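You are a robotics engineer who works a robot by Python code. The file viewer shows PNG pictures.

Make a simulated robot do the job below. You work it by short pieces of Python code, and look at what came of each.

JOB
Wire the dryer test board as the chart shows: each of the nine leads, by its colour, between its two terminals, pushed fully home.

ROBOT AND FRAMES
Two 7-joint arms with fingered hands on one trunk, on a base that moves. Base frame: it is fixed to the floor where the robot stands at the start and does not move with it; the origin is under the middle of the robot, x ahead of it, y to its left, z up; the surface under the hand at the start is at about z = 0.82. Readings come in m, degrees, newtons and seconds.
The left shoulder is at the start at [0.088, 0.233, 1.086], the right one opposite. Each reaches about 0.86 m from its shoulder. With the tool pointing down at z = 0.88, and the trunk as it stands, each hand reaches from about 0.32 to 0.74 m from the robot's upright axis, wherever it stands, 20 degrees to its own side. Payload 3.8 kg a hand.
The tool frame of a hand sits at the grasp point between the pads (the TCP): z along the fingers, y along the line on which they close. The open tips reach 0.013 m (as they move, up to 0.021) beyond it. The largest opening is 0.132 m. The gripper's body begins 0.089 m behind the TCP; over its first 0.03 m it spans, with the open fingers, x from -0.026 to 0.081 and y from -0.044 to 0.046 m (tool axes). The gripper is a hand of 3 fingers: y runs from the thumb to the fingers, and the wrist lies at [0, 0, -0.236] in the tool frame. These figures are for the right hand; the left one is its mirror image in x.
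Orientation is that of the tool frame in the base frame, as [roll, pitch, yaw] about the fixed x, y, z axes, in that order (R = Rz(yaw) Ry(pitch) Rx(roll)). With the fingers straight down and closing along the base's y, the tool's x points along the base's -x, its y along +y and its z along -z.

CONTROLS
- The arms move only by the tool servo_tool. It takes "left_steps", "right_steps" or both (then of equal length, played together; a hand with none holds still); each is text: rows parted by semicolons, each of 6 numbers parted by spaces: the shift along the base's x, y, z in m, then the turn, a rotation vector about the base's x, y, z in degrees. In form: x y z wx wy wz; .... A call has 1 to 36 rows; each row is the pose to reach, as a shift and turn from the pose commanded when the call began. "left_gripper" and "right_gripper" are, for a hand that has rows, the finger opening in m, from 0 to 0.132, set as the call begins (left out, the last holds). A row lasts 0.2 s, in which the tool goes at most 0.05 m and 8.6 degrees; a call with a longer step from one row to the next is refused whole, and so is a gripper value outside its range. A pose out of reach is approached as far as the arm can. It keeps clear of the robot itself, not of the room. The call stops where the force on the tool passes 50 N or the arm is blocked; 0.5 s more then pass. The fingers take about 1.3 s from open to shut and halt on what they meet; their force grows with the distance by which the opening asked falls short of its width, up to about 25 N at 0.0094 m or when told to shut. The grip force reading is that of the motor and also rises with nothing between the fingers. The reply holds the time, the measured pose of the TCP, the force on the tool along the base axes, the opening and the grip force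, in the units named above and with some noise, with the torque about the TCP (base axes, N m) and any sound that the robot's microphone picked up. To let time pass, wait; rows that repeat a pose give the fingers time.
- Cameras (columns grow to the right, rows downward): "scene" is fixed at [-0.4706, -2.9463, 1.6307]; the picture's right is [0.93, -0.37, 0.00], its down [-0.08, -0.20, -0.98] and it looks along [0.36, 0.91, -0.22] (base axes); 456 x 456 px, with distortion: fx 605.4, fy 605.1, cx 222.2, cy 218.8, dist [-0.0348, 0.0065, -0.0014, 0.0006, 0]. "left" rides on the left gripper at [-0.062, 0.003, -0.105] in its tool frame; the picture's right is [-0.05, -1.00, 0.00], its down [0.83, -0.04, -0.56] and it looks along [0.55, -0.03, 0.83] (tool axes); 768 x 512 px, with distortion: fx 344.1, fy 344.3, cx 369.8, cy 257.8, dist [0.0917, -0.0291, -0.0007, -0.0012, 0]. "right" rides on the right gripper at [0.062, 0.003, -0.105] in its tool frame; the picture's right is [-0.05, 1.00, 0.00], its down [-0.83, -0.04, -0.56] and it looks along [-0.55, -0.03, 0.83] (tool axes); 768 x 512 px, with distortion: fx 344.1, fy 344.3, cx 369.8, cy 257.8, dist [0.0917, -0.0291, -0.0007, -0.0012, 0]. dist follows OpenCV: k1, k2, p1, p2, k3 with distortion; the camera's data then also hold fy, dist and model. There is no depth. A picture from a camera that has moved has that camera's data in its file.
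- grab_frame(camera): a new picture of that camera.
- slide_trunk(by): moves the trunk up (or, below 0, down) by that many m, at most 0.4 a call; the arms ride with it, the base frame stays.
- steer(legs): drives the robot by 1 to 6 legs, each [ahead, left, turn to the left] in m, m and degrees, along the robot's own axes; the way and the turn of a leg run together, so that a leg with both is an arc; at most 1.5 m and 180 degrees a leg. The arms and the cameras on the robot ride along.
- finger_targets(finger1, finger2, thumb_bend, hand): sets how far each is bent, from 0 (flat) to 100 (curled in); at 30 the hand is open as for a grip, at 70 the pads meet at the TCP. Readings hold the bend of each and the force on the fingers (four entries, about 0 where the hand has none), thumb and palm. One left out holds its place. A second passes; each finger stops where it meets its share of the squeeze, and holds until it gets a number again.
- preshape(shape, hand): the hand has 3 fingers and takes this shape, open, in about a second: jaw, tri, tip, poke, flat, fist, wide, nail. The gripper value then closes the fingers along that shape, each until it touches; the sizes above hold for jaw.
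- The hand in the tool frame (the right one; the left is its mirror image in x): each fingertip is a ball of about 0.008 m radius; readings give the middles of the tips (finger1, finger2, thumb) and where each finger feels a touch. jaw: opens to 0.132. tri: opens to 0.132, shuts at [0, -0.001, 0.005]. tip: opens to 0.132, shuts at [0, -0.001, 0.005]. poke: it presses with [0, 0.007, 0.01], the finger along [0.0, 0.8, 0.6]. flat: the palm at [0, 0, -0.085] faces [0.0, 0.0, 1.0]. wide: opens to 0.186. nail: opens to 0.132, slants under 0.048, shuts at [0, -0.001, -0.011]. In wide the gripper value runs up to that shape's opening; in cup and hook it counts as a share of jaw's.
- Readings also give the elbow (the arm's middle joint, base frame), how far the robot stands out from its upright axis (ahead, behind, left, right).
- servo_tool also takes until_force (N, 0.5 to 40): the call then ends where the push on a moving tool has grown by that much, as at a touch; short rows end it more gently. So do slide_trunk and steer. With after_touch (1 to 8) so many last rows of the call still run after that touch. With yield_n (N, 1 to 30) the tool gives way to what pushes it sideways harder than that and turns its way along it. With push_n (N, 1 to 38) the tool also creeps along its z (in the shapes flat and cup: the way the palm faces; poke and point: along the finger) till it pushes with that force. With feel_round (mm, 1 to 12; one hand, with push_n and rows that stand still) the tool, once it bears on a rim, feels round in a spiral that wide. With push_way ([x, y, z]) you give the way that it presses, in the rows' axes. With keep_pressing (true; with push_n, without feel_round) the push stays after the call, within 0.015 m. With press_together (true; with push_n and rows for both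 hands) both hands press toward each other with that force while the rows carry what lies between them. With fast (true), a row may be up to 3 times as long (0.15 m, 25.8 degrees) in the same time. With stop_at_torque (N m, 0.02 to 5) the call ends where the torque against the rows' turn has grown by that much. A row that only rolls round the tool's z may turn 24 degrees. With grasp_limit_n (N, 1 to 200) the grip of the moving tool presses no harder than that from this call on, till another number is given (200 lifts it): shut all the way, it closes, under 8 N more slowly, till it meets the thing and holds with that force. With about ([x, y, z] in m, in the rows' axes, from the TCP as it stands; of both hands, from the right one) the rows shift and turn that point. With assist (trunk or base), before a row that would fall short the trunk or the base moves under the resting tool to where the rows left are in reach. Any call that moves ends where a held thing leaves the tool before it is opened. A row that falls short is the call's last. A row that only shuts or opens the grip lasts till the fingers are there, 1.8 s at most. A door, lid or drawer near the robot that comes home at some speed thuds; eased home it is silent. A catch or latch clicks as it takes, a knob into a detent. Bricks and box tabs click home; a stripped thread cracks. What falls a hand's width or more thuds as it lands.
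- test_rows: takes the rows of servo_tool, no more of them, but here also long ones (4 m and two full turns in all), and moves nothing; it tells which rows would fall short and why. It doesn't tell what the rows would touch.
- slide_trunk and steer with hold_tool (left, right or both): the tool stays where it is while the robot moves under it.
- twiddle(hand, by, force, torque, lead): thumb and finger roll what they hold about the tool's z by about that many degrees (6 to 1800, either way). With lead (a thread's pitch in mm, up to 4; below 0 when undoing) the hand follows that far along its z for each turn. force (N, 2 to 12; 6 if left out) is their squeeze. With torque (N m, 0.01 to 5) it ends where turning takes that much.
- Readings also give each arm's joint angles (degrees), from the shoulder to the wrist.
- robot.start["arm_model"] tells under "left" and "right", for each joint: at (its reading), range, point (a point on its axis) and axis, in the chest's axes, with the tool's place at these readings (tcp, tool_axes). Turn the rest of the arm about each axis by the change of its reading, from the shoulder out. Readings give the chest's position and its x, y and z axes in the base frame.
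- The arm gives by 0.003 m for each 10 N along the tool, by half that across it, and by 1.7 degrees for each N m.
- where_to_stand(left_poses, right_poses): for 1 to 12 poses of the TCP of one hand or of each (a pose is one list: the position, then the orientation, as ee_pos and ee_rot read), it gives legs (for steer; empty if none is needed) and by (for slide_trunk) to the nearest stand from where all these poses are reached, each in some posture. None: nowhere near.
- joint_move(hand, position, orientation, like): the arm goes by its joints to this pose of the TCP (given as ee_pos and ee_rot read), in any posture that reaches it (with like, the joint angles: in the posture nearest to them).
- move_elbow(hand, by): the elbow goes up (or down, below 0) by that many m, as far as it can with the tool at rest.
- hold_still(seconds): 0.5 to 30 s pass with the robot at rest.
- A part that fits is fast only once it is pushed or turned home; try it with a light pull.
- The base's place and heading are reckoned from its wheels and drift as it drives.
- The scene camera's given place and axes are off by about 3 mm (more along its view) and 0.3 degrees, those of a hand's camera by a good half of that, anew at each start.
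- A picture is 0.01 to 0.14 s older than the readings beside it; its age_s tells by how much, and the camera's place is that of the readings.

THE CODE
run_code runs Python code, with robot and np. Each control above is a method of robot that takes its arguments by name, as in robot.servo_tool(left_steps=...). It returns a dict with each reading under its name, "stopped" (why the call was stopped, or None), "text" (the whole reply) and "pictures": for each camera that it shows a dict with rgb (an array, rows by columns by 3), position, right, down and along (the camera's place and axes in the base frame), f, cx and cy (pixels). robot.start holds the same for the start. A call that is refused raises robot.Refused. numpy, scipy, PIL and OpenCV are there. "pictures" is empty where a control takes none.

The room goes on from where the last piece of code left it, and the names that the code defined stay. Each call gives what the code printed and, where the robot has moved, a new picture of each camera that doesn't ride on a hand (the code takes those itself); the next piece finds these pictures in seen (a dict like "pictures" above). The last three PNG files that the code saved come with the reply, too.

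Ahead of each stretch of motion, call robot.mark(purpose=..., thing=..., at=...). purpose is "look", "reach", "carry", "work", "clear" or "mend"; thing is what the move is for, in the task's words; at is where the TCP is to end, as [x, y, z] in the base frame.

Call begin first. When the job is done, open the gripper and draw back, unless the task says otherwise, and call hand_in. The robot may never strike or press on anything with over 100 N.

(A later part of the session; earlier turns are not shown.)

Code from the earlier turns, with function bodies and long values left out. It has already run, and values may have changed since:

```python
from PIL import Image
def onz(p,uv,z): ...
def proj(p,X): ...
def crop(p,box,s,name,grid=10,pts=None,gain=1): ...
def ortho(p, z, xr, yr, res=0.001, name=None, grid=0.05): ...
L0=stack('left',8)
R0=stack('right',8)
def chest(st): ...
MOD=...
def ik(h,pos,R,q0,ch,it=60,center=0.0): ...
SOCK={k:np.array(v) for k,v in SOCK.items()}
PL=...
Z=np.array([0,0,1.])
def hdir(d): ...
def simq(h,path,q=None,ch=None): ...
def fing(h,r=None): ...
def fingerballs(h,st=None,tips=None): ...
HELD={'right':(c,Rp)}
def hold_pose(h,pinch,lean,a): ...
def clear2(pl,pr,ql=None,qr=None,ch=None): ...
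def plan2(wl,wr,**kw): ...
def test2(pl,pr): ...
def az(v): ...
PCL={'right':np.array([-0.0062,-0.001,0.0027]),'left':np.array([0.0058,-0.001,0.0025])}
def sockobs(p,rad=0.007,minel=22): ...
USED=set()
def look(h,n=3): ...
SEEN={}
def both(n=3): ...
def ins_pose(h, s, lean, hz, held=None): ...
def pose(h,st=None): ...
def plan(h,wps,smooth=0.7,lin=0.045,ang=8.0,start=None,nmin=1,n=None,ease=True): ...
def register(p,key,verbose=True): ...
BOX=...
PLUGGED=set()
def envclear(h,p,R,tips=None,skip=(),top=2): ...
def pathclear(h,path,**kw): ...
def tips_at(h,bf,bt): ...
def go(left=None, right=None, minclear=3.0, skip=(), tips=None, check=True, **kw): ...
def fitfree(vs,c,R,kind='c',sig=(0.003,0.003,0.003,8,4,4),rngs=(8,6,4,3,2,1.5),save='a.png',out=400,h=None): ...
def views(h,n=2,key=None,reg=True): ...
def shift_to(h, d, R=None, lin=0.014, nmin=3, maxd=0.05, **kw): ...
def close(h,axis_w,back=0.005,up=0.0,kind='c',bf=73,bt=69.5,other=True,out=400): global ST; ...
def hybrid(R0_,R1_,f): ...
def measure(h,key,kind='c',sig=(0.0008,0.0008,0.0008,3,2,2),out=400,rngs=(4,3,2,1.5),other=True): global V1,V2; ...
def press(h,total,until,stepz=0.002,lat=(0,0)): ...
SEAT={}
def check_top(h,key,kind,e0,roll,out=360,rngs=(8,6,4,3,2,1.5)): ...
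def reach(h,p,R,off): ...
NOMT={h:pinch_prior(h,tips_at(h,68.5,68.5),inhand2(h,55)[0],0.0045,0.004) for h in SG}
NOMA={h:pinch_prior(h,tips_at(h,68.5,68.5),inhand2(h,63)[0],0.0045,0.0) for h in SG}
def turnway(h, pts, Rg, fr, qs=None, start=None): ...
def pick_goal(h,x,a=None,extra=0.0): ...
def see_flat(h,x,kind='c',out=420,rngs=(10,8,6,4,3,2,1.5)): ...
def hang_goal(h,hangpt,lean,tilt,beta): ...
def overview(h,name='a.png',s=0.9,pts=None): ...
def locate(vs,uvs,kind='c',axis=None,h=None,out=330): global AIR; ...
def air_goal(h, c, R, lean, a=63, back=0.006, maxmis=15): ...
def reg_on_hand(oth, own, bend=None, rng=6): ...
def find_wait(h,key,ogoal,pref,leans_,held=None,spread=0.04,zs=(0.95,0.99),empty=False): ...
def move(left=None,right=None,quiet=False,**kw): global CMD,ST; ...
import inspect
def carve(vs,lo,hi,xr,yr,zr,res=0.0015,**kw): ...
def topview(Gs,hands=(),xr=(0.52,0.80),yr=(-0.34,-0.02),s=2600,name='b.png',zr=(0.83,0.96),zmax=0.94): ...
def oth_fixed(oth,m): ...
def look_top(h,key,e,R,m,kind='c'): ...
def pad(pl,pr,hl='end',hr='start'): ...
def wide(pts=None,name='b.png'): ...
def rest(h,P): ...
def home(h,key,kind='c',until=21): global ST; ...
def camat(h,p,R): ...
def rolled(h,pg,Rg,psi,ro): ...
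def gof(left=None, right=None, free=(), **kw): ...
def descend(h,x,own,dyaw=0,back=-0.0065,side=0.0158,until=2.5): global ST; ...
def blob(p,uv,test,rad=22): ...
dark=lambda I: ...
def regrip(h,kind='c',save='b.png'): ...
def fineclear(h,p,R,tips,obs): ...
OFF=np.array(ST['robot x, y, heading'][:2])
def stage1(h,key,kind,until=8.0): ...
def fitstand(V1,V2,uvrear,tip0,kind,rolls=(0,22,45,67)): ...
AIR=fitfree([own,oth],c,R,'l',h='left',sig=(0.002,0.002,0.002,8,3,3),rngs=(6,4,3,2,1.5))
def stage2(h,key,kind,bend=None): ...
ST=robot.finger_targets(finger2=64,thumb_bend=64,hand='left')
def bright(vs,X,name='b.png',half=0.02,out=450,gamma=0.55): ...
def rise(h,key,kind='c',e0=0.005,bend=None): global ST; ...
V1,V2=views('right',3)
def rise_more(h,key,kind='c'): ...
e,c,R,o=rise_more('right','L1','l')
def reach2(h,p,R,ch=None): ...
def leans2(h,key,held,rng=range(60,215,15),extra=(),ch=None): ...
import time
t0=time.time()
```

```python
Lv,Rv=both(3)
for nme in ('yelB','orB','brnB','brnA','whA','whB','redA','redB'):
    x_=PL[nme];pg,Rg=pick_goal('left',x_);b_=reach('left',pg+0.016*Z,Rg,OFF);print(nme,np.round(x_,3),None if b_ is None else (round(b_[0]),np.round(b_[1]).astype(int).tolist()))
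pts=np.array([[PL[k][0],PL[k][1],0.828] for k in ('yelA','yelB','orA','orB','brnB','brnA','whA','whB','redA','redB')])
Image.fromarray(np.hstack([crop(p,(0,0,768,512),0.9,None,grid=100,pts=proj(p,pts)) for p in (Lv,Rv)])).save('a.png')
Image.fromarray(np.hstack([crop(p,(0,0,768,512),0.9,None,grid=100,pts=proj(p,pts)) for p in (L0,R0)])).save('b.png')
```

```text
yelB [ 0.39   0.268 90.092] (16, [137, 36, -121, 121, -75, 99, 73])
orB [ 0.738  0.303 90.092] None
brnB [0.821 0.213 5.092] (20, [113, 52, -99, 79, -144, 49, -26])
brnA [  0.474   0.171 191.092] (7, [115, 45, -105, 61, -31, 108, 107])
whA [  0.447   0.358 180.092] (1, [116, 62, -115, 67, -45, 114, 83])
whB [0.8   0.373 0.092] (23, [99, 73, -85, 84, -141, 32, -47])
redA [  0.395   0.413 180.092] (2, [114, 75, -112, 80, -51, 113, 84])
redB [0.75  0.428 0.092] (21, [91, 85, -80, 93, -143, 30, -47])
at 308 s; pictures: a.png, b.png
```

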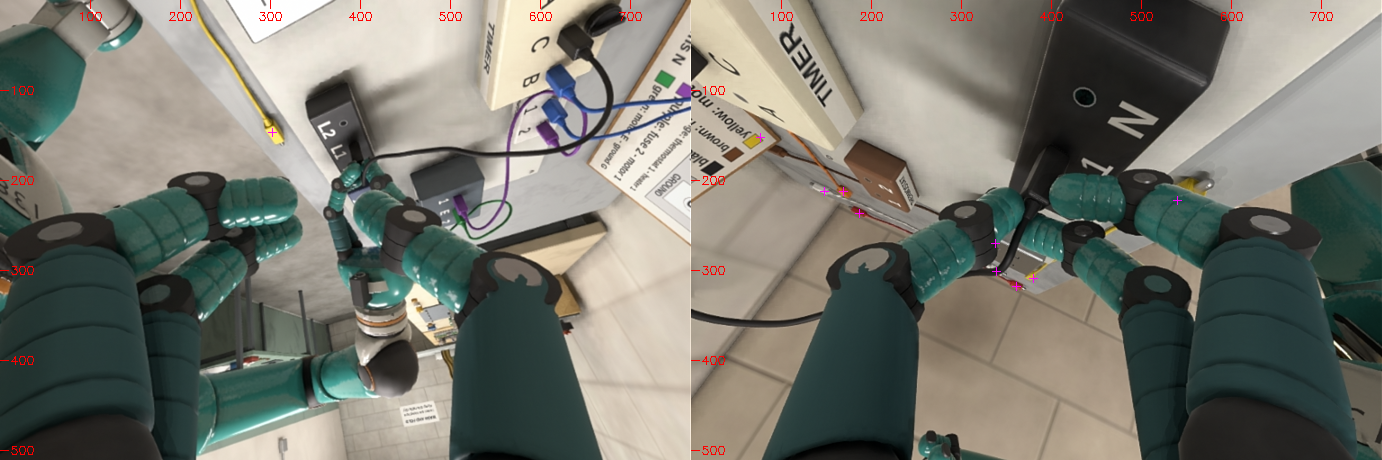

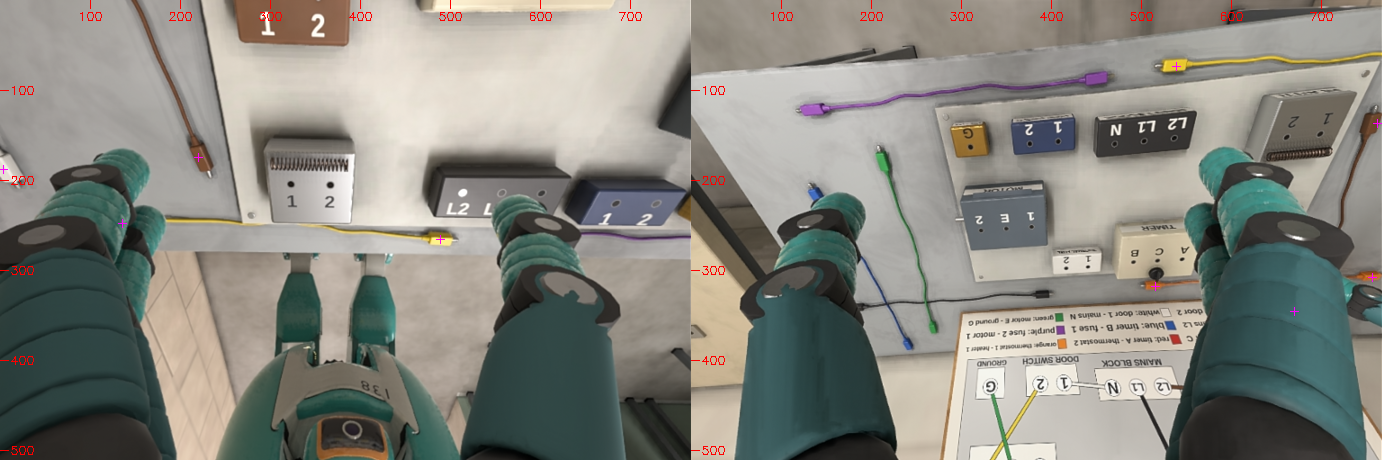

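```python
p1,R1_=pose('right');p0,Rq=pose('left')
x_=np.array(PL['yelB']);pg,Rg=pick_goal('left',x_);phv=pg+0.045*Z
WL=turnway('left',[[0.44,0.14,1.02],phv+[0,-0.02,0.05],phv],Rg,[0.45,1,1])
pWt,RWt=hold_pose('right',[0.50,-0.15,1.04],-118,62)
WR=[(p1+0.03*hdir(-108)+0.03*Z,R1_),(p1+0.04*hdir(-108)+0.10*Z,hybrid(R1_,RWt,0.5)),(pWt,RWt)]
pl,pr=pad(plan('left',WL,smooth=0.6,ang=8.3),plan('right',WR,smooth=0.6,lin=0.03),'end','end')
print(len(pl),clear2(pl,pr).min(),simq('left',pl),simq('right',pr),pathclear('left',pl),pathclear('right',pr[1:]),test2(pl,pr))
```

```text
14 0.157 {'q': array([ 139.,   38., -120.,  122.,  -73.,  101.,   71.]), 'err': np.float64(0.0), 'margin': 8, 'endm': 14, 'dq': 8, 'elbow': array([0.41, 0.28, 1.22])} {'q': array([  92.,   85.,  -33.,  116.,  110.,  -85., -120.]), 'err': np.float64(0.0), 'margin': 16, 'endm': 28, 'dq': 11, 'elbow': array([ 0.29, -0.47,  1.13])} (42.9, 'table', 'thnail', 13) (23.9, 'plugL1', 'f2nail', 0) every row is in reach
at 308 s; pictures: scene
```

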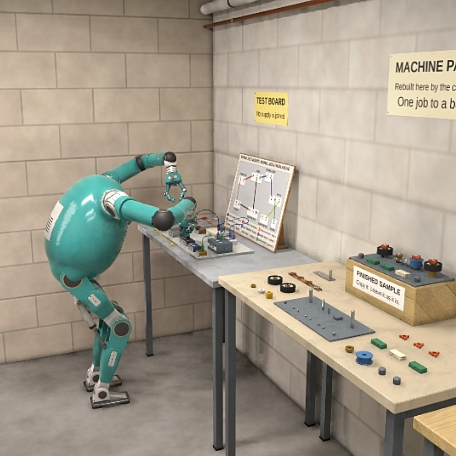

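```python
def release(h,bf,bt):
    global ST
    if max(ST[h+'_finger forces'])>4.5:
        p0,Rq=pose(h);move(**{h:[(p0+0.005*Z,Rq)]},quiet=True)
    ST=robot.finger_targets(finger2=bf,thumb_bend=bt,hand=h);fing(h);assert max(ST[h+'_finger forces'])<3
robot.mark(purpose='clear',thing='black plug in mains L1',at=[float(v) for v in pWt])
release('right',61,61)
pl,pr=pad(plan('left',WL,smooth=0.6,ang=8.3),plan('right',WR,smooth=0.6,lin=0.03),'end','end')
robot.mark(purpose='reach',thing='yellow lead, first plug',at=[float(v) for v in pg])
r=gof(pl,pr,free=('right',))
own=look('left',3);crop(own,(0,0,768,512),1,'b.png',grid=100,pts=proj(own,pts));
```

```text
right tips mm [[11.6, 16.0, -10.0], [-12.1, 23.8, 5.6], [0.6, -23.9, 4.5]] bend [70.0, 61.0, 61.0] ff [0.1, 0.0, 0.0, 0.0, 0.0, 0.0] gap 0.0285 F [0.3, 0.6, -0.2]
t 313.1 left [0.3923 0.263  0.8836] err [-0.4  1.6 -0.9] 0.5 deg F [-0.6, -0.1, 0.5] ff 0.0 0.0 q [ 140   38 -120  122  -73  100   72]
t 313.1 right [ 0.4986 -0.1565  1.0414] err [-0.1  0.8 -0.3] 0.5 deg F [-0.9, -0.1, -0.1] ff 0.1 0.0 q [  90   83  -28  117  108  -87 -119]
at 313 s; pictures: scene, b.png
```

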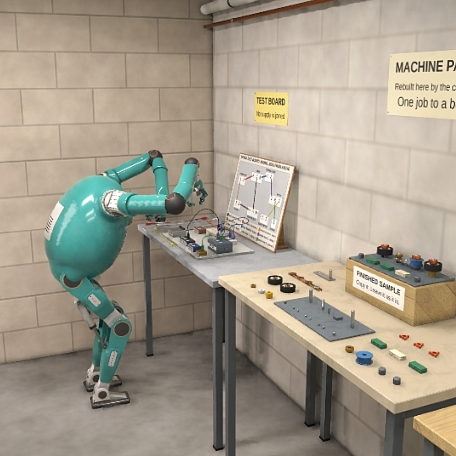

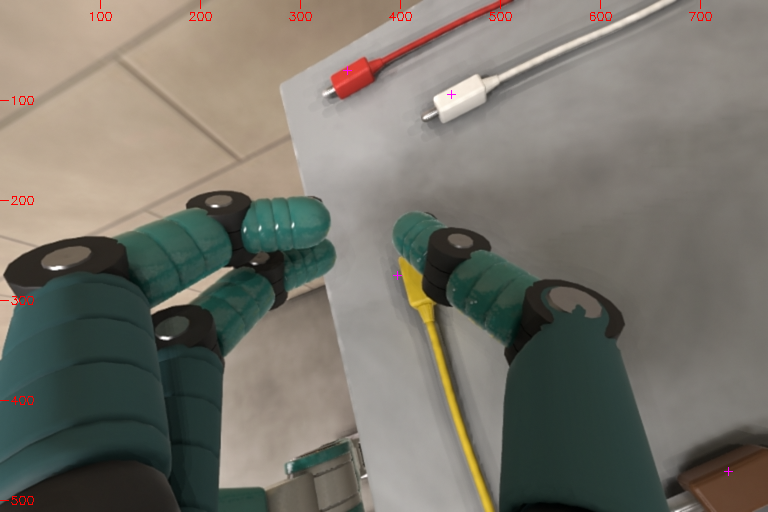

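```python
rear=onz(own,np.array([423.5,305]),0.828);cab=onz(own,np.array([432,335]),0.826);psi=az(rear-cab);cen=rear+0.0127*hdir(psi);print(rear,psi,cen)
x,own=see_flat('left',np.array([cen[0],cen[1],psi]),'c',rngs=(8,6,4,3,2,1.5))
for nme,uv in (('whA',(461,98)),('redA',(352,77))):q_=onz(own,np.array(uv),0.828);PL[nme]=(q_[0],q_[1],PL[nme][2]);print(nme,q_)
```

```text
[0.3987 0.2488 0.828 ] 87.36245279564841 [0.3993 0.2615 0.828 ]
plug [ 0.399   0.2619 88.328   0.8269] rms 0.45
balls in plug frame [array([ 5.2, 28.1, 52.6]), array([  2.5, -10.3,  47.6])]
whA [0.4512 0.3519 0.828 ]
redA [0.3974 0.4047 0.828 ]
at 313 s; pictures: a.png
```

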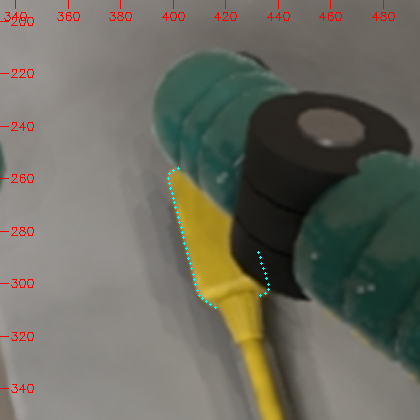

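```python
def to_hover(h,x,own,dz=0.015,dyaw=0):
    pg,Rg=pick_goal(h,[x[0],x[1],x[2]+dyaw]);d=pose(h)[0]-own['tool'][0]
    return go(**{h:plan(h,[(pg+d+dz*Z+[0,0,x[3]-0.8278],Rg)],lin=0.015,ang=6,nmin=3)},minclear=2,tips=np.array(ST[h+'_fingertips']))
r=to_hover('left',x,own)
x,own=see_flat('left',x,'c',rngs=(8,6,4,3,2,1.5))
r=descend('left',x,own,side=0.018,back=-0.006)
x,own=see_flat('left',x,'c',rngs=(5,4,3,2,1.5))
```

```text
t 314.3 left [0.4002 0.2547 0.8535] err [-0.7  1.9  0.1] 0.4 deg F [-0.1, 0.6, 0.3] ff 0.0 0.0 q [ 136   34 -121  119  -76   99   72]
plug [ 0.401   0.2595 88.5274  0.8297] rms 0.39
balls in plug frame [array([-1.6, 20.1, 20. ]), array([ -5.7, -18.1,  15. ])]
lateral [-0.2 -2.4  0. ] to go 11.3 [[ -1.6  20.1  20. ]
 [ -5.7 -18.1  15. ]]
down 12.9 F [-1.1, 0.4, 2.4] ff [0.0, 0.0, 0.0, 0.1, 3.0, 0.1] touch [None, None, [0.005, -0.0207, 0.0152]]
plug [ 0.4008  0.2616 88.5597  0.829 ] rms 0.38
balls in plug frame [array([-3.4, 20.7,  7.5]), array([ -7.7, -17.5,   2.5])]
at 317 s; pictures: scene, a.png
```

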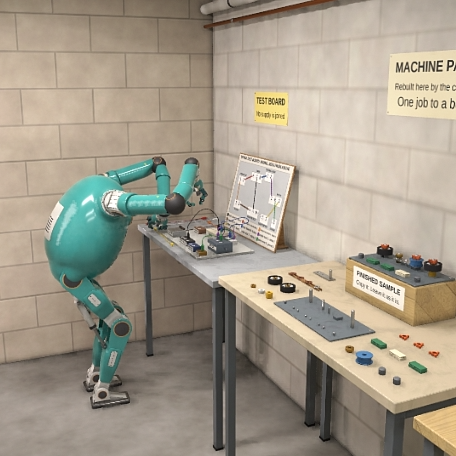

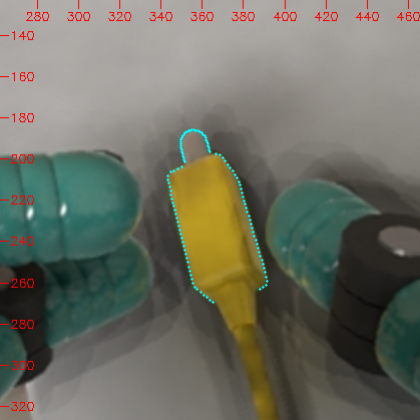

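```python
ST=robot.finger_targets(finger2=64,thumb_bend=67,hand='left');fing('left')
if max(ST['left_finger forces'])<0.8: r=press('left',0.006,2.0,0.0015)
close('left',hdir(x[2]),back=0.005,up=0.004,other=False)
```

```text
left tips mm [[-11.6, 19.1, -10.9], [11.9, 18.1, 5.9], [-0.4, -13.2, 4.3]] bend [69.0, 64.0, 67.0] ff [0.1, 0.0, 0.0, 0.0, 0.1, 0.0] gap 0.022 F [-0.4, -0.5, 0.6]
t 318.7 pressed 2.3 mm F [-1.3, 0.3, 3.1] ff [0.1, 0.0, 0.1, 0.0, 2.4, 0.0] []
left tips mm [[-11.6, 19.1, -10.9], [12.1, 8.6, 3.4], [0.2, -13.9, 3.4]] bend [69.0, 70.0, 66.0] ff [0.1, 7.9, 0.2, 0.0, 7.5, 0.0] gap 0.0213 F [-0.7, 0.4, 1.1]
no sockets
left held: d [ 2.1 -1.2  0.7] [-4.8  0.2 -2.3] rms 0.42 balls [[-7.7, 13.3, 4.4], [-6.7, -12.0, 2.2]] axis [ 0.065  0.998 -0.002]
finger clearance ([7.4, 12.0, 11.0], 74)
at 320 s; pictures: scene, a.png
```

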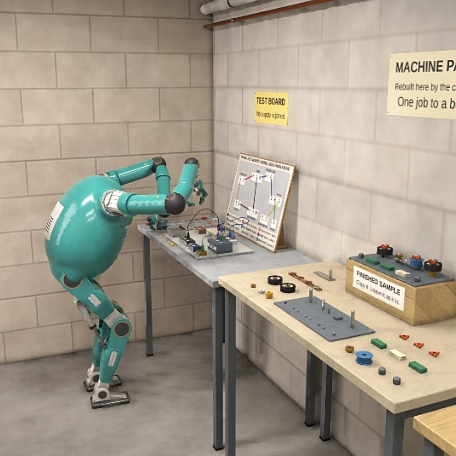

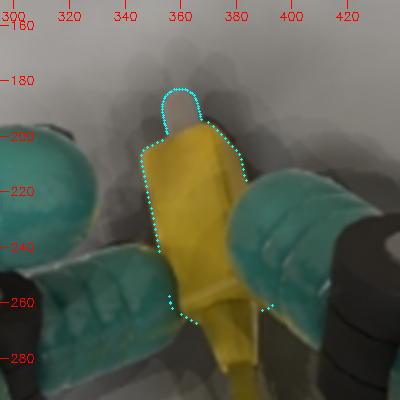

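```python
HP=np.array([0.505,0.25,0.905]);p0,Rq=pose('left')
for lean,tilt,beta in [(115,20,10),(115,22,15),(130,20,10)]:
    pH,RH=hang_goal('left',HP,lean,tilt,beta);print(pH)
    pH=np.array([0.49,0.30,1.18])
    W=turnway('left',[p0+[0,0,0.02],[0.395,0.26,0.95],[0.39,0.32,1.07],[0.47,0.315,1.12],pH],RH,[0,0.35,0.8,1,1])
    pR,RR=hold_pose('right',HP+0.065*hdir(-128)+0.075*Z,-128,62)
    WR=turnway('right',[[0.49,-0.05,1.06],[0.47,0.12,1.03],pR],RR,[0.3,0.9,1])
    pl,pr=pad(plan('left',W,smooth=0.6,ang=7.5,lin=0.034),plan('right',WR,smooth=0.6,lin=0.04),'end','start')
    print(len(pl),(-RH@HELD['left'][1][:,0]).round(2),simq('left',pl),simq('right',pr),clear2(pl,pr).min(),pathclear('left',pl[1:],skip=('table',)),pathclear('right',pr),test2(pl,pr))
```

```text
[0.522  0.3039 1.172 ]
17 [-0.07 -0.21  0.97] {'q': array([133.,  94., -61., 101., -60.,  98.,  48.]), 'err': np.float64(0.0), 'margin': 15, 'endm': 17, 'dq': 8, 'elbow': array([0.24, 0.54, 1.21])} {'q': array([125.,  31., -69., 105.,  81., -77., -65.]), 'err': np.float64(0.0), 'margin': 27, 'endm': 38, 'dq': 8, 'elbow': array([ 0.43, -0.19,  1.16])} 0.126 (77.3, 'board', 'th', 0) (129.2, 'coil', 'f1nail', 14) every row is in reach
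[0.5439 0.2916 1.1734]
17 [-0.17 -0.18  0.97] {'q': array([130.,  99., -58., 106., -61.,  91.,  46.]), 'err': np.float64(0.0), 'margin': 14, 'endm': 24, 'dq': 8, 'elbow': array([0.22, 0.55, 1.21])} {'q': array([125.,  31., -69., 105.,  81., -77., -65.]), 'err': np.float64(0.0), 'margin': 27, 'endm': 38, 'dq': 8, 'elbow': array([ 0.43, -0.19,  1.16])} 0.126 (77.5, 'board', 'th', 0) (129.2, 'coil', 'f1nail', 14) every row is in reach
[0.5096 0.3054 1.1693]
17 [-0.01 -0.18  0.98] {'q': array([133.,  95., -59., 105., -64.,  96.,  65.]), 'err': np.float64(0.0), 'margin': 13, 'endm': 19, 'dq': 8, 'elbow': array([0.23, 0.54, 1.21])} {'q': array([125.,  31., -69., 105.,  81., -77., -65.]), 'err': np.float64(0.0), 'margin': 27, 'endm': 38, 'dq': 8, 'elbow': array([ 0.43, -0.19,  1.16])} 0.126 (78.6, 'board', 'th', 0) (129.2, 'coil', 'f1nail', 14) every row is in reach
at 320 s; pictures: scene
```

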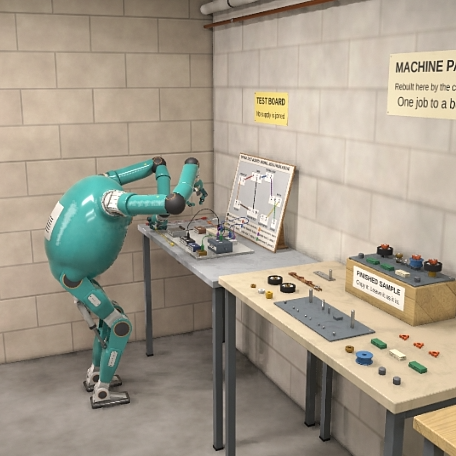

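```python
_,RH=hang_goal('left',HP,115,20,10);pH=np.array([0.505,0.303,1.178])
W=turnway('left',[p0+[0,0,0.02],[0.395,0.26,0.95],[0.39,0.32,1.07],[0.49,0.315,1.118],pH],RH,[0,0.35,0.8,1,1])
pl=plan('left',W,smooth=0.6,ang=7.5,lin=0.032);pl=pl+[pl[-1]]*2
pl,pr=pad(pl,plan('right',WR,smooth=0.6,lin=0.04),'end','start')
robot.mark(purpose='carry',thing='yellow lead',at=[float(v) for v in pH])
r=go(pl,pr,skip=('table',))
ST=robot.hold_still(seconds=2.0)
own,oth=overview('right',pts=HP)
```

```text
t 324.3 left [0.5056 0.3044 1.1767] err [ 0.6  1.4 -1.3] 0.2 deg F [-0.3, -0.7, -0.7] ff 8.1 8.1 q [151  95 -85  98 -58  92  42]
t 324.3 right [0.4624 0.1939 0.9818] err [-0.   2.1  0.1] 0.6 deg F [1.0, -0.2, -0.2] ff 0.1 0.1 q [119  27 -60 104  75 -86 -67]
no sockets
at 329 s; pictures: scene, a.png
```

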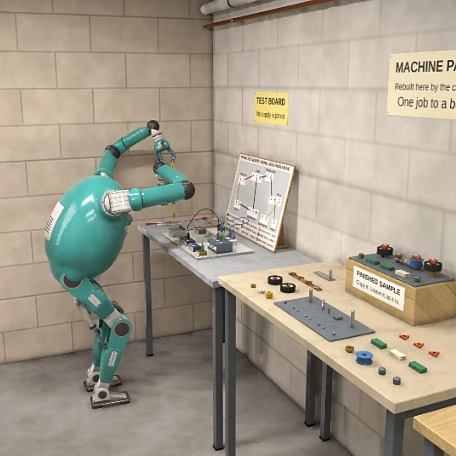

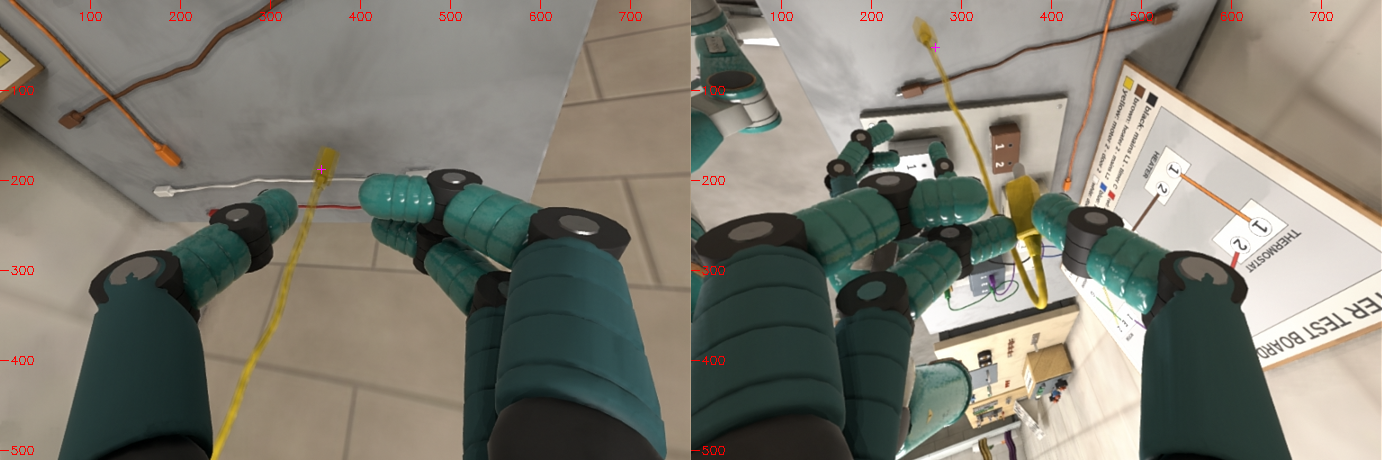

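```python
ST=robot.hold_still(seconds=1.5)
own,oth=views('right',2);YR,YL=own,oth
yel=lambda I:(I[...,0]-I[...,2]>60)&(I[...,1]-I[...,2]>50)
uv1=blob(own,(361,182),yel,28);uv2=blob(oth,(260,38),yel,22);print(uv1,uv2)
c,R=locate([own,oth],[uv1,uv2],'c')
Image.fromarray(np.hstack([ortho(p,0.826,(0.36,0.92),(0.10,0.50),0.0008) for p in (own,oth)])).save('b.png')
```

```text
no sockets
[351.211  179.9026] [279.3992  53.6772]
tri [0.5107 0.2477 0.9003] [-2.5 -0.  -1.8 -0.8]
plug [0.5094 0.2489 0.8985] axis [ 0.001  0.004 -1.   ] faces [(65, 0.51), (64, 0.51), (58, 0.61)]
at 331 s; pictures: scene, a.png, b.png
```

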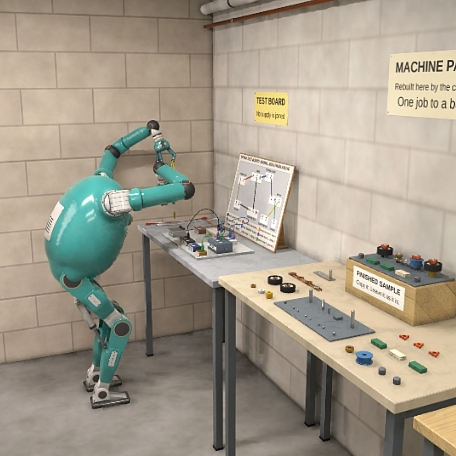

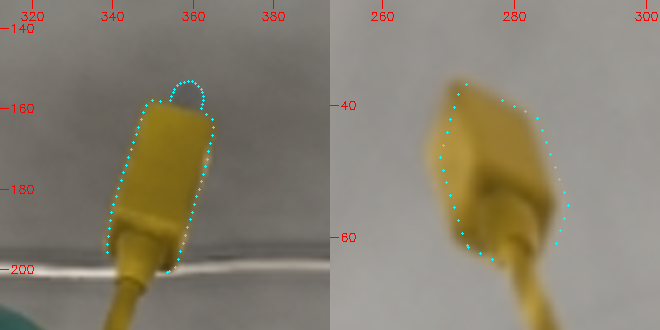

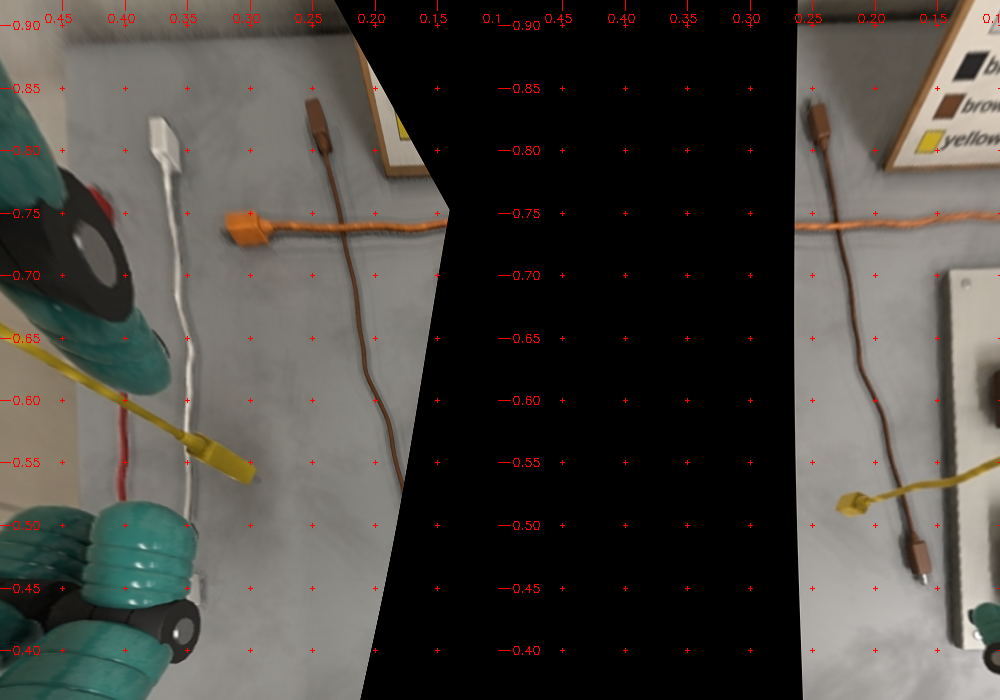

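```python
PL['orB']=(0.738,0.298,90.);PL['brnB']=(0.822,0.244,12.);PL['whB']=(0.799,0.367,7.);PL['brnA']=(0.474,0.166,195.)
def approach_air(h,c,R,lean,kind,thing):
    global AIR,U_
    pg,Rg,u=air_goal(h,c,R,lean);U_=u;o='left' if h=='right' else 'right'
    pl=plan(h,[(pg+0.032*u+0.012*Z,Rg)],lin=0.03,nmin=4);P={h:pl+[(pg,Rg)],o:[pose(o)]*(len(pl)+1)}
    s_=simq(h,P[h]);print(az(u),s_,clear2(P['left'],P['right']).min(),envclear(h,pg,Rg));assert s_['margin']>5
    robot.mark(purpose='reach',thing=thing,at=[float(v) for v in pg])
    go(**{h:pl})
    own,oth=views(h,2);AIR=fitfree([own,oth],c,R,kind,h=h);return own,oth
def around(h,kind,back=0.007,uo=0.0012):
    global AIR
    c,R=AIR;tp,TR=SEEN[h];d=c-back*R[:,0]+uo*U_-(tp+TR@PCL[h]);print(d)
    shift_to(h,d)
    own,oth=views(h,2);oth=reg_on_hand(oth,own)
    AIR=fitfree([own,oth],c,R,kind,h=h,sig=(0.002,0.002,0.002,8,3,3),rngs=(6,4,3,2,1.5));return own,oth
own,oth=approach_air('right',c,R,-118,'c','yellow lead, hanging plug')
```

```text
-118.0000236127131 {'q': array([114.,  21., -67.,  85.,  81., -70., -97.]), 'err': np.float64(0.0), 'margin': 33, 'endm': 44, 'dq': 9, 'elbow': array([ 0.44, -0.16,  1.08])} 0.112 [(66.9, 'table', 'f2nail'), (81.5, 'coil', 'cam')]
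t 332.1 right [0.493  0.2147 0.9157] err [-0.7  0.8 -0.2] 0.6 deg F [0.6, -0.9, 0.0] ff 0.0 0.0 q [110  25 -62  94  77 -75 -93]
no sockets
free plug [0.5111 0.2478 0.8988] moved [ 1.7 -1.1  0.3] [ 2.1 -0.6  0.4] rms 0.44
pinch - plug centre (along, n, u) mm [-17.3   2.   33. ]
at 332 s; pictures: scene, a.png
```

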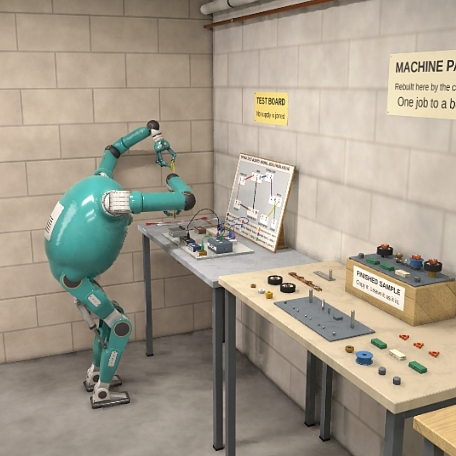

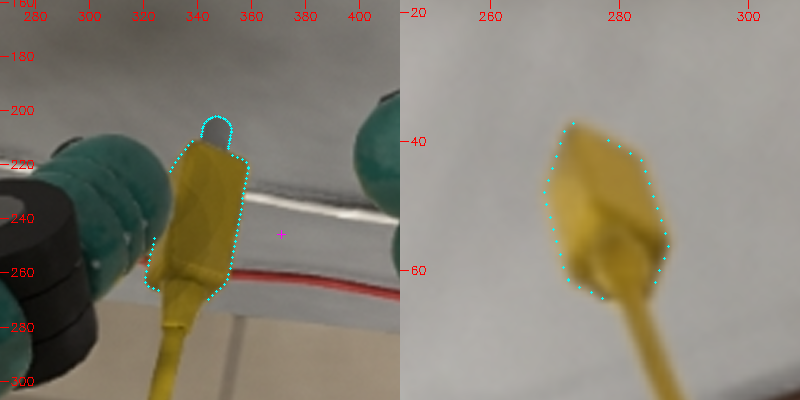

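```python
own,oth=around('right','c')
```

```text
[ 0.0166  0.0263 -0.01  ]
t 333.4 right [0.5117 0.241  0.9052] err [ 1.4  0.8 -0.7] 0.7 deg F [0.4, -1.1, 0.9] ff 0.1 0.1 q [111  20 -63  85  77 -74 -97]
no sockets
watching camera shifted [ 0.1  0.7 -0.3] score 0.34 62
free plug [0.5108 0.2483 0.8983] moved [-0.3  0.4 -0.5] [1.2 0.  0.2] rms 0.35
pinch - plug centre (along, n, u) mm [-6.1 -1.4  0. ]
at 333 s; pictures: scene, a.png
```

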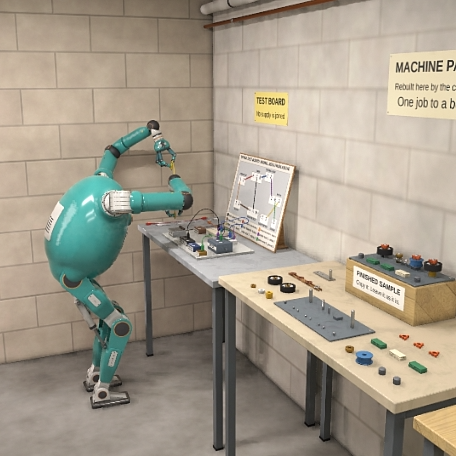

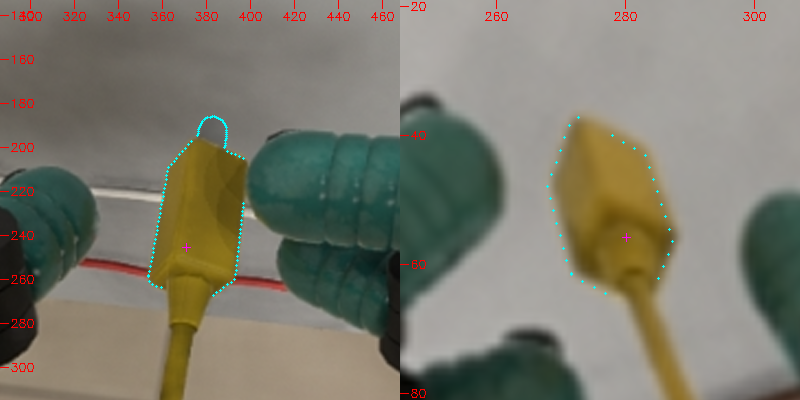

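```python
close('right',AIR[1][:,0],back=0.006,up=0.0,other=False,bt=70)
leans2('right','M2',HELD['right'],range(105,150,7));leans2('left','D2',HELD['left'],range(90,150,10))
ph,Rh=ins_pose('right',SOCK['M2'],-128,0.007)
pw,Rw=find_wait('left','M2',(ph,Rh),(0.59,-0.20),[120,130,110],zs=(1.03,1.05),spread=0.02)
p0,_=pose('left');p1,_=pose('right')
WR=turnway('right',[p1+[0,-0.02,0.08],[0.52,0.08,1.07],[0.53,-0.14,1.10],[0.555,-0.31,1.05],ph+0.04*Z,ph],Rh,[0,0.2,0.6,1,1,1])
WL=turnway('left',[p0+[0.01,-0.01,0.0],[0.54,0.25,1.18],[0.57,0.05,1.16],pw+[0,0.06,0.04],pw],Rw,[0,0.2,0.6,1,1])
pl,pr=plan2(WL,WR,smooth=0.6,lin=0.04)
dist=[np.linalg.norm(a[0]-b[0]) for a,b in zip(pl,pr)]
print(len(pl),np.round(dist,2),clear2(pl,pr),simq('left',pl),simq('right',pr),pathclear('left',pl),pathclear('right',pr),test2(pl,pr))
```

```text
right tips mm [[11.6, 16.0, -10.0], [-11.9, 11.8, 6.0], [0.4, -9.4, 3.5]] bend [70.0, 67.0, 70.0] ff [0.1, 11.1, 0.0, 0.0, 11.0, 0.0] gap 0.0159 F [-0.1, -0.7, -1.1]
no sockets
right held: d [-2.3 -1.2  3. ] [ 5.7 -1.   3.6] rms 0.43 balls [[-4.4, -11.1, -1.9], [-2.9, 13.4, -4.3]] axis [ 0.065 -0.042 -0.997]
finger clearance ([10.9, 8.7, 7.2], 80)
r M2 |  | -105:10/12 -112:18/11 -119:26/10 -126:27/9 -133:37/8 -140:40/6ME -147:36/3ME
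l D2 |  | 90:36/27 100:37/27 110:36/31 120:34/36 130:31/36 140:27/36
wait [ 0.59 -0.2   1.03] 120 sees True [283. 155.] margin 30 clear 0.144 apart 0.20
22 [0.26 0.22 0.19 0.17 0.15 0.14 0.13 0.13 0.14 0.14 0.15 0.15 0.17 0.18 0.19 0.2  0.21 0.21 0.21 0.21 0.21 0.21] [0.102 0.084 0.066 0.061 0.061 0.066 0.078 0.089 0.093 0.099 0.104 0.112 0.123 0.134 0.145 0.157 0.162 0.158 0.155 0.151 0.146 0.144] {'q': array([133.,  22., -70.,  66., -86.,  69.,  82.]), 'err': np.float64(0.0), 'margin': 23, 'endm': 37, 'dq': 5, 'elbow': array([0.41, 0.2 , 1.19])} {'q': array([  69.,   98.,  -40.,   96.,  116.,  -65., -138.]), 'err': np.float64(0.0), 'margin': 29, 'endm': 34, 'dq': 6, 'elbow': array([ 0.21, -0.51,  1.12])} (143.2, 'plugM1', 'f2nail', 21) (9.5, 'plugME', 'f2', 21) every row is in reach
at 335 s; pictures: scene, a.png
```

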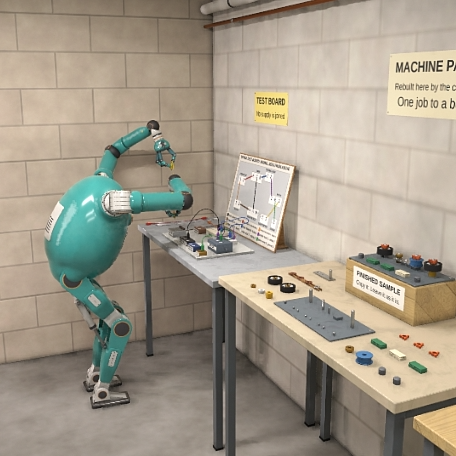

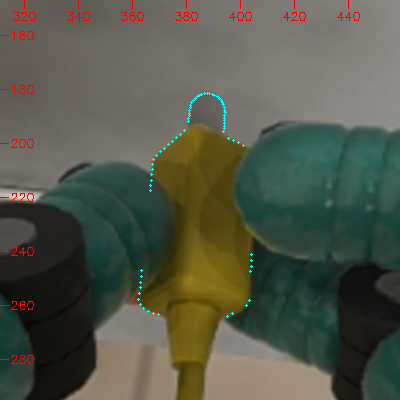

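```python
ph,Rh=ins_pose('right',SOCK['M2'],-122,0.007)
WR=turnway('right',[p1+[0,-0.04,0.08],[0.52,0.06,1.08],[0.53,-0.16,1.10],[0.555,-0.32,1.05],ph+0.055*Z],Rh,[0,0.2,0.6,1,1])
pr=plan('right',WR,smooth=0.6,lin=0.042)
WL=turnway('left',[[0.54,0.25,1.18],[0.57,0.05,1.16],pw+[0,0.06,0.04],pw],Rw,[0.2,0.6,1,1])
pl=plan('left',WL,smooth=0.6,lin=0.04);print(len(pl),len(pr))
pr=pr+[pr[-1]];pl,pr=pad(pl,pr,'start','end')
dist=[np.linalg.norm(a[0]-b[0]) for a,b in zip(pl,pr)];print(np.round(dist,2),clear2(pl,pr).min());assert max(dist)<0.29
robot.mark(purpose='carry',thing='yellow lead to motor 2',at=[float(v) for v in ph])
r=go(pl,pr)
V1,V2=views('right',3);wide(SOCK['M2'],'a.png')
G=carve([V1,V2],45,85,(0.44,0.70),(-0.42,-0.28),(0.86,0.98),smin=90)
pe,Rend=ins_pose('right',SOCK['M2'],-122,-0.0055);topview([G],[('right',pe,Rend)],xr=(0.44,0.70),yr=(-0.46,-0.22),zr=(0.86,0.98),zmax=0.96)
```

```text
16 20
[0.26 0.23 0.22 0.22 0.23 0.23 0.23 0.23 0.23 0.23 0.23 0.23 0.23 0.23 0.24 0.24 0.23 0.21 0.19 0.18 0.18] 0.118
t 339.3 left [ 0.5842 -0.1904  1.0595] err [0.4 0.9 0.6] 0.3 deg F [-0.2, 0.7, 0.2] ff 8.1 8.2 q [142  24 -86  66 -70  59  80]
t 339.3 right [ 0.574  -0.3447  0.9695] err [-1.5  1.9 -2.8] 0.5 deg F [-0.7, 1.0, -0.6] ff 11.3 11.4 q [  70   95  -29   91  115  -78 -142]
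at 339 s; pictures: scene, a.png, b.png
```

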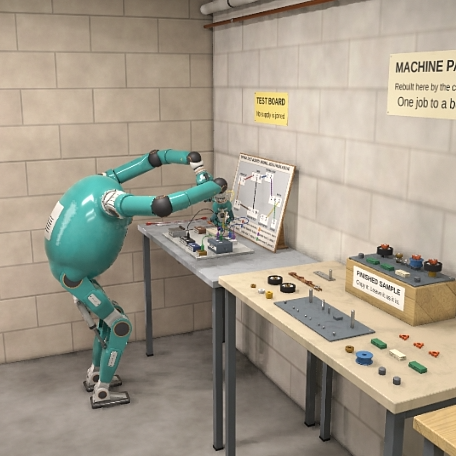

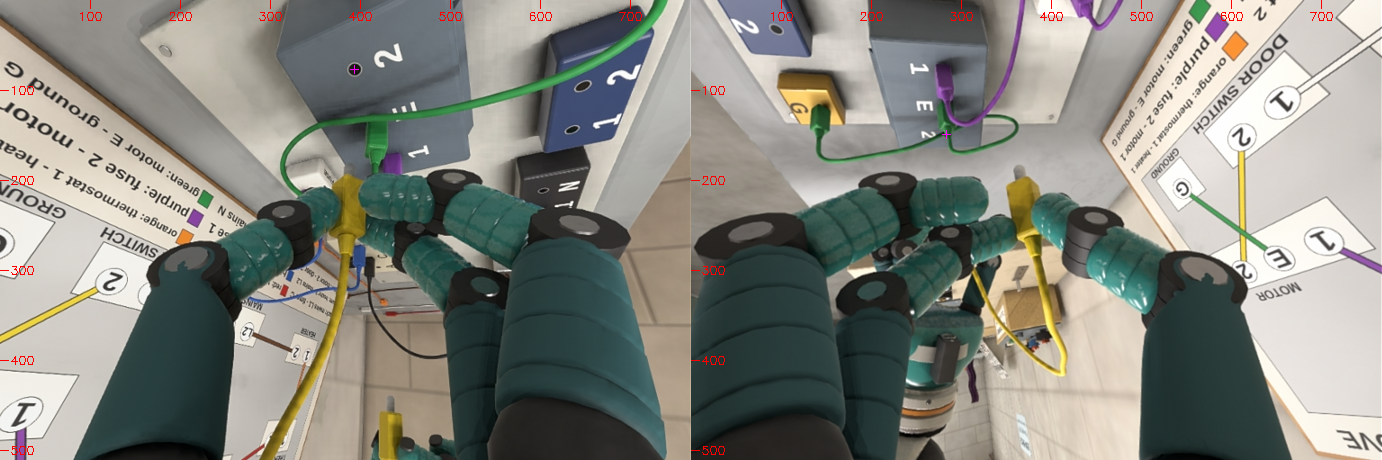

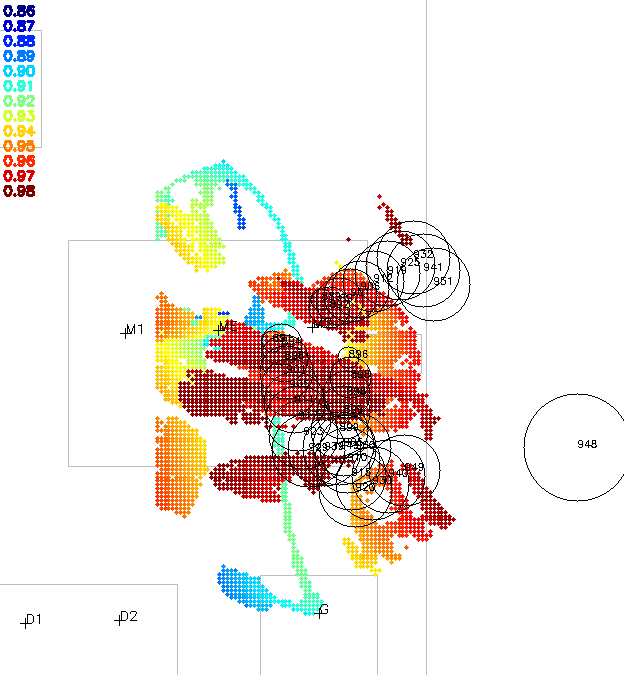

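```python
G=carve([V1,V2],52,72,(0.50,0.64),(-0.37,-0.31),(0.88,0.94),res=0.001,smin=120)
topview([G],[],xr=(0.50,0.64),yr=(-0.38,-0.26),s=5000,zr=(0.86,0.98),zmax=0.96)
for x0 in np.arange(0.52,0.61,0.01):
    g_=G[(np.abs(G[:,0]-x0)<0.003)&(G[:,1]<-0.318)]
    if len(g_):print(round(x0,2),len(g_),(np.median(g_,0)-SOCK['M2']).round(4))
```

```text
0.52 20 [-0.054   0.0121  0.0324]
0.53 25 [-0.044   0.0131  0.0314]
0.54 26 [-0.034   0.0141  0.0284]
0.55 24 [-0.024   0.0161  0.0244]
0.56 29 [-0.014   0.0171  0.0204]
0.57 43 [-0.004   0.0201  0.0164]
0.58 29 [0.006  0.0071 0.0264]
0.59 18 [0.016  0.0051 0.0264]
0.6 24 [0.0255 0.0071 0.0254]
at 339 s; pictures: b.png
```

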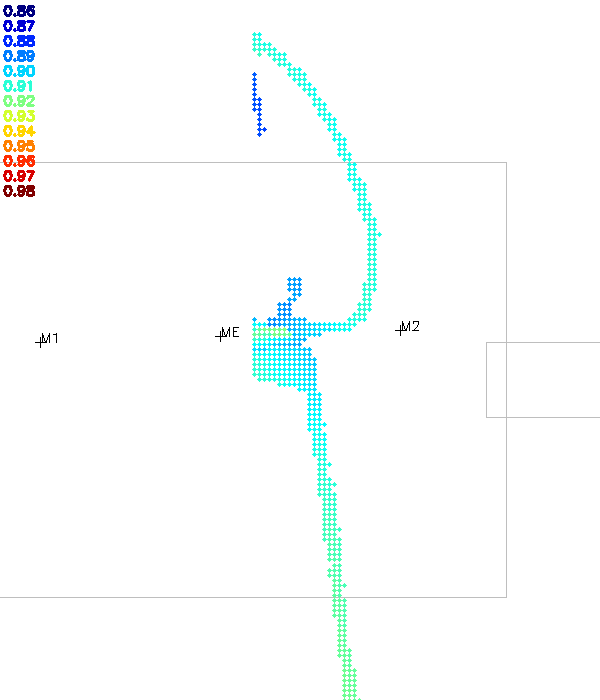

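```python
regrip('right','c');ph,Rh=ins_pose('right',SOCK['M2'],-122,0.007)
pl,pr=plan2([(pose('left')[0]-0.015*Z+[0,-0.01,0],pose('left')[1])],[(ph+[0,-0.004,0.02],Rh),(ph,Rh)],smooth=0.5,lin=0.02)
r=go(pl,pr)
off,Rpl=measure('right','M2','c',sig=(0.0015,0.0015,0.002,5,4,4),rngs=(6,4,3,2,1.5));wide(SOCK['M2'])
```

```text
right held: d [ 0.8 -1.3 -0.8] [ 2.6 -2.9  3.3] rms 0.40 balls [[-4.3, -11.9, 0.6], [-1.4, 11.1, -2.4]] axis [-0.005 -0.08  -0.997]
finger clearance ([10.3, 8.6, 5.7], 73)
t 340.8 left [ 0.5838 -0.2008  1.0438] err [ 0.   0.5 -0.1] 0.3 deg F [0.2, -0.4, -0.1] ff 8.1 8.1 q [141  22 -87  65 -71  57  80]
t 340.8 right [ 0.5732 -0.3473  0.9186] err [-1.9  1.3  1. ] 0.7 deg F [-0.4, -0.2, -0.5] ff 11.3 11.4 q [  58   96  -28   93  119  -66 -146]
right held: d [ 0.8 -0.8 -1.1] [ 2.6 -0.7  1. ] rms 0.64 balls [[-5.3, -10.9, 2.2], [-2.0, 11.9, -1.8]] axis [ 0.006 -0.027 -1.   ]
tip - socket mm [-0.89  2.8   7.09] tilt 1.6 sees socket [True, True] shift [-0.1  0.4 -0.6]
at 341 s; pictures: scene, a.png, b.png
```

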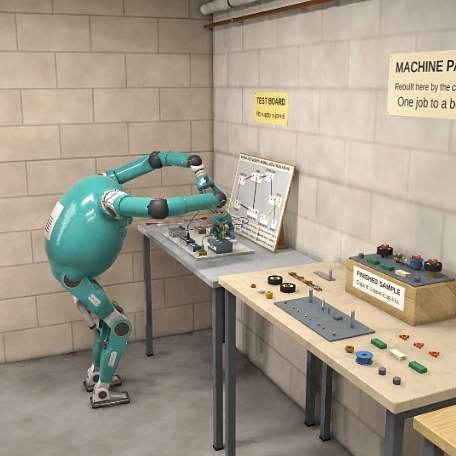

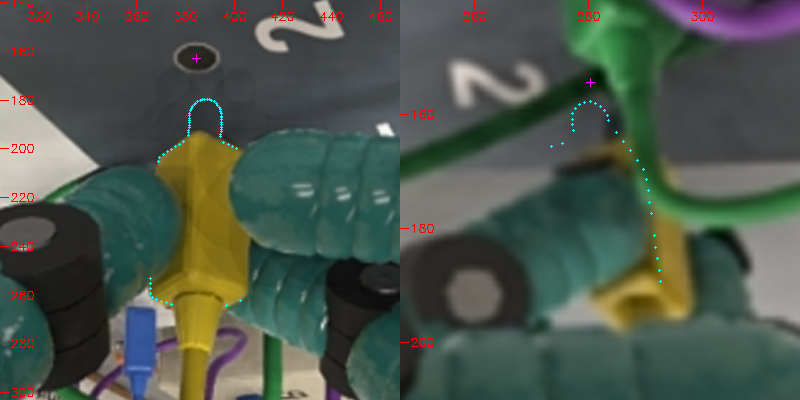

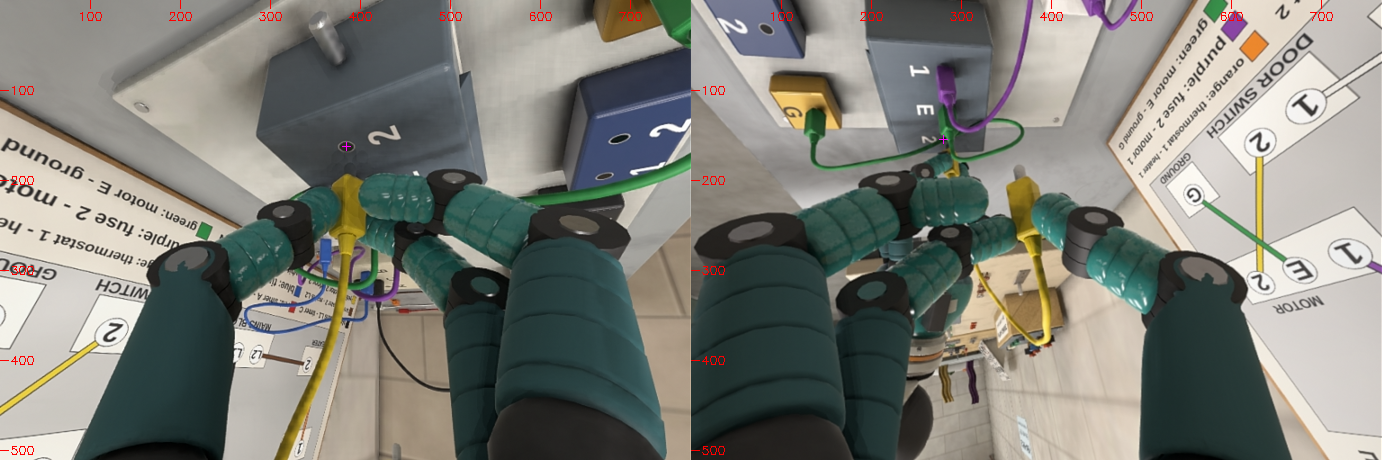

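```python
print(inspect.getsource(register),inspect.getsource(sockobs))
HID=set()
def views(h,n=2,key=None,reg=True):
    a,b=both(n)
    if reg:
        out=[]
        for p in (a,b):
            hid=[k for k in HID if k not in USED] if p['hand']!=h else []
            USED.update(hid);out.append(register(p,None if key in hid else key,False));USED.difference_update(hid)
        a,b=out;B=[]
        for p in (a,b):
            SEEN[p['hand']]=p['tool'];B+=[(p['tool'][0]+p['tool'][1]@c,r) for c,r in fingerballs(p['hand'])]
        a['balls']=b['balls']=B
    return (a,b) if h=='left' else (b,a)
HID.add('M2')
off,Rpl=measure('right','M2','c',sig=(0.0015,0.0015,0.002,5,4,4),rngs=(6,4,3,2,1.5));print(list(V2['obs']))
```

```text
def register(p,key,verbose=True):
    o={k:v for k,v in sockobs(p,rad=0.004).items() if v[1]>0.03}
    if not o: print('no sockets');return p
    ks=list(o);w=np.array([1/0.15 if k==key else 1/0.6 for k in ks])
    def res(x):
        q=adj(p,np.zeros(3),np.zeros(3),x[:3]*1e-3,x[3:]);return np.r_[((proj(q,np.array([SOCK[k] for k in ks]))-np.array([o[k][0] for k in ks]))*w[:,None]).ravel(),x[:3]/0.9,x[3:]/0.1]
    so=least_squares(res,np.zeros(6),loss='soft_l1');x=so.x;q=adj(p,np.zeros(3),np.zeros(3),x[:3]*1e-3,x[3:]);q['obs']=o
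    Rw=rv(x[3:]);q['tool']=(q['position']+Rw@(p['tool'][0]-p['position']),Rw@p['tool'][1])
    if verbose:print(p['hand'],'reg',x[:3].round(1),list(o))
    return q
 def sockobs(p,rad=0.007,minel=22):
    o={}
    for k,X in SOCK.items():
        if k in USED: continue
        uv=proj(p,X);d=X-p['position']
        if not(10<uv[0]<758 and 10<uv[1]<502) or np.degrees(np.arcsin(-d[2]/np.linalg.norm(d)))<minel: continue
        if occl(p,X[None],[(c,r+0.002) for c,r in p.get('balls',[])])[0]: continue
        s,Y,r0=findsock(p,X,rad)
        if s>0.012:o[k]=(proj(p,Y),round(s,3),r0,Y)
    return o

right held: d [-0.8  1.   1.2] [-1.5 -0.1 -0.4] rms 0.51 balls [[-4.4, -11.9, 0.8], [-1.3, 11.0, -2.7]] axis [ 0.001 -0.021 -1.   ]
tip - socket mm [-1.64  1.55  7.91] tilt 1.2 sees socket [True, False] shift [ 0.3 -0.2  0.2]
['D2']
at 341 s; pictures: a.png
```

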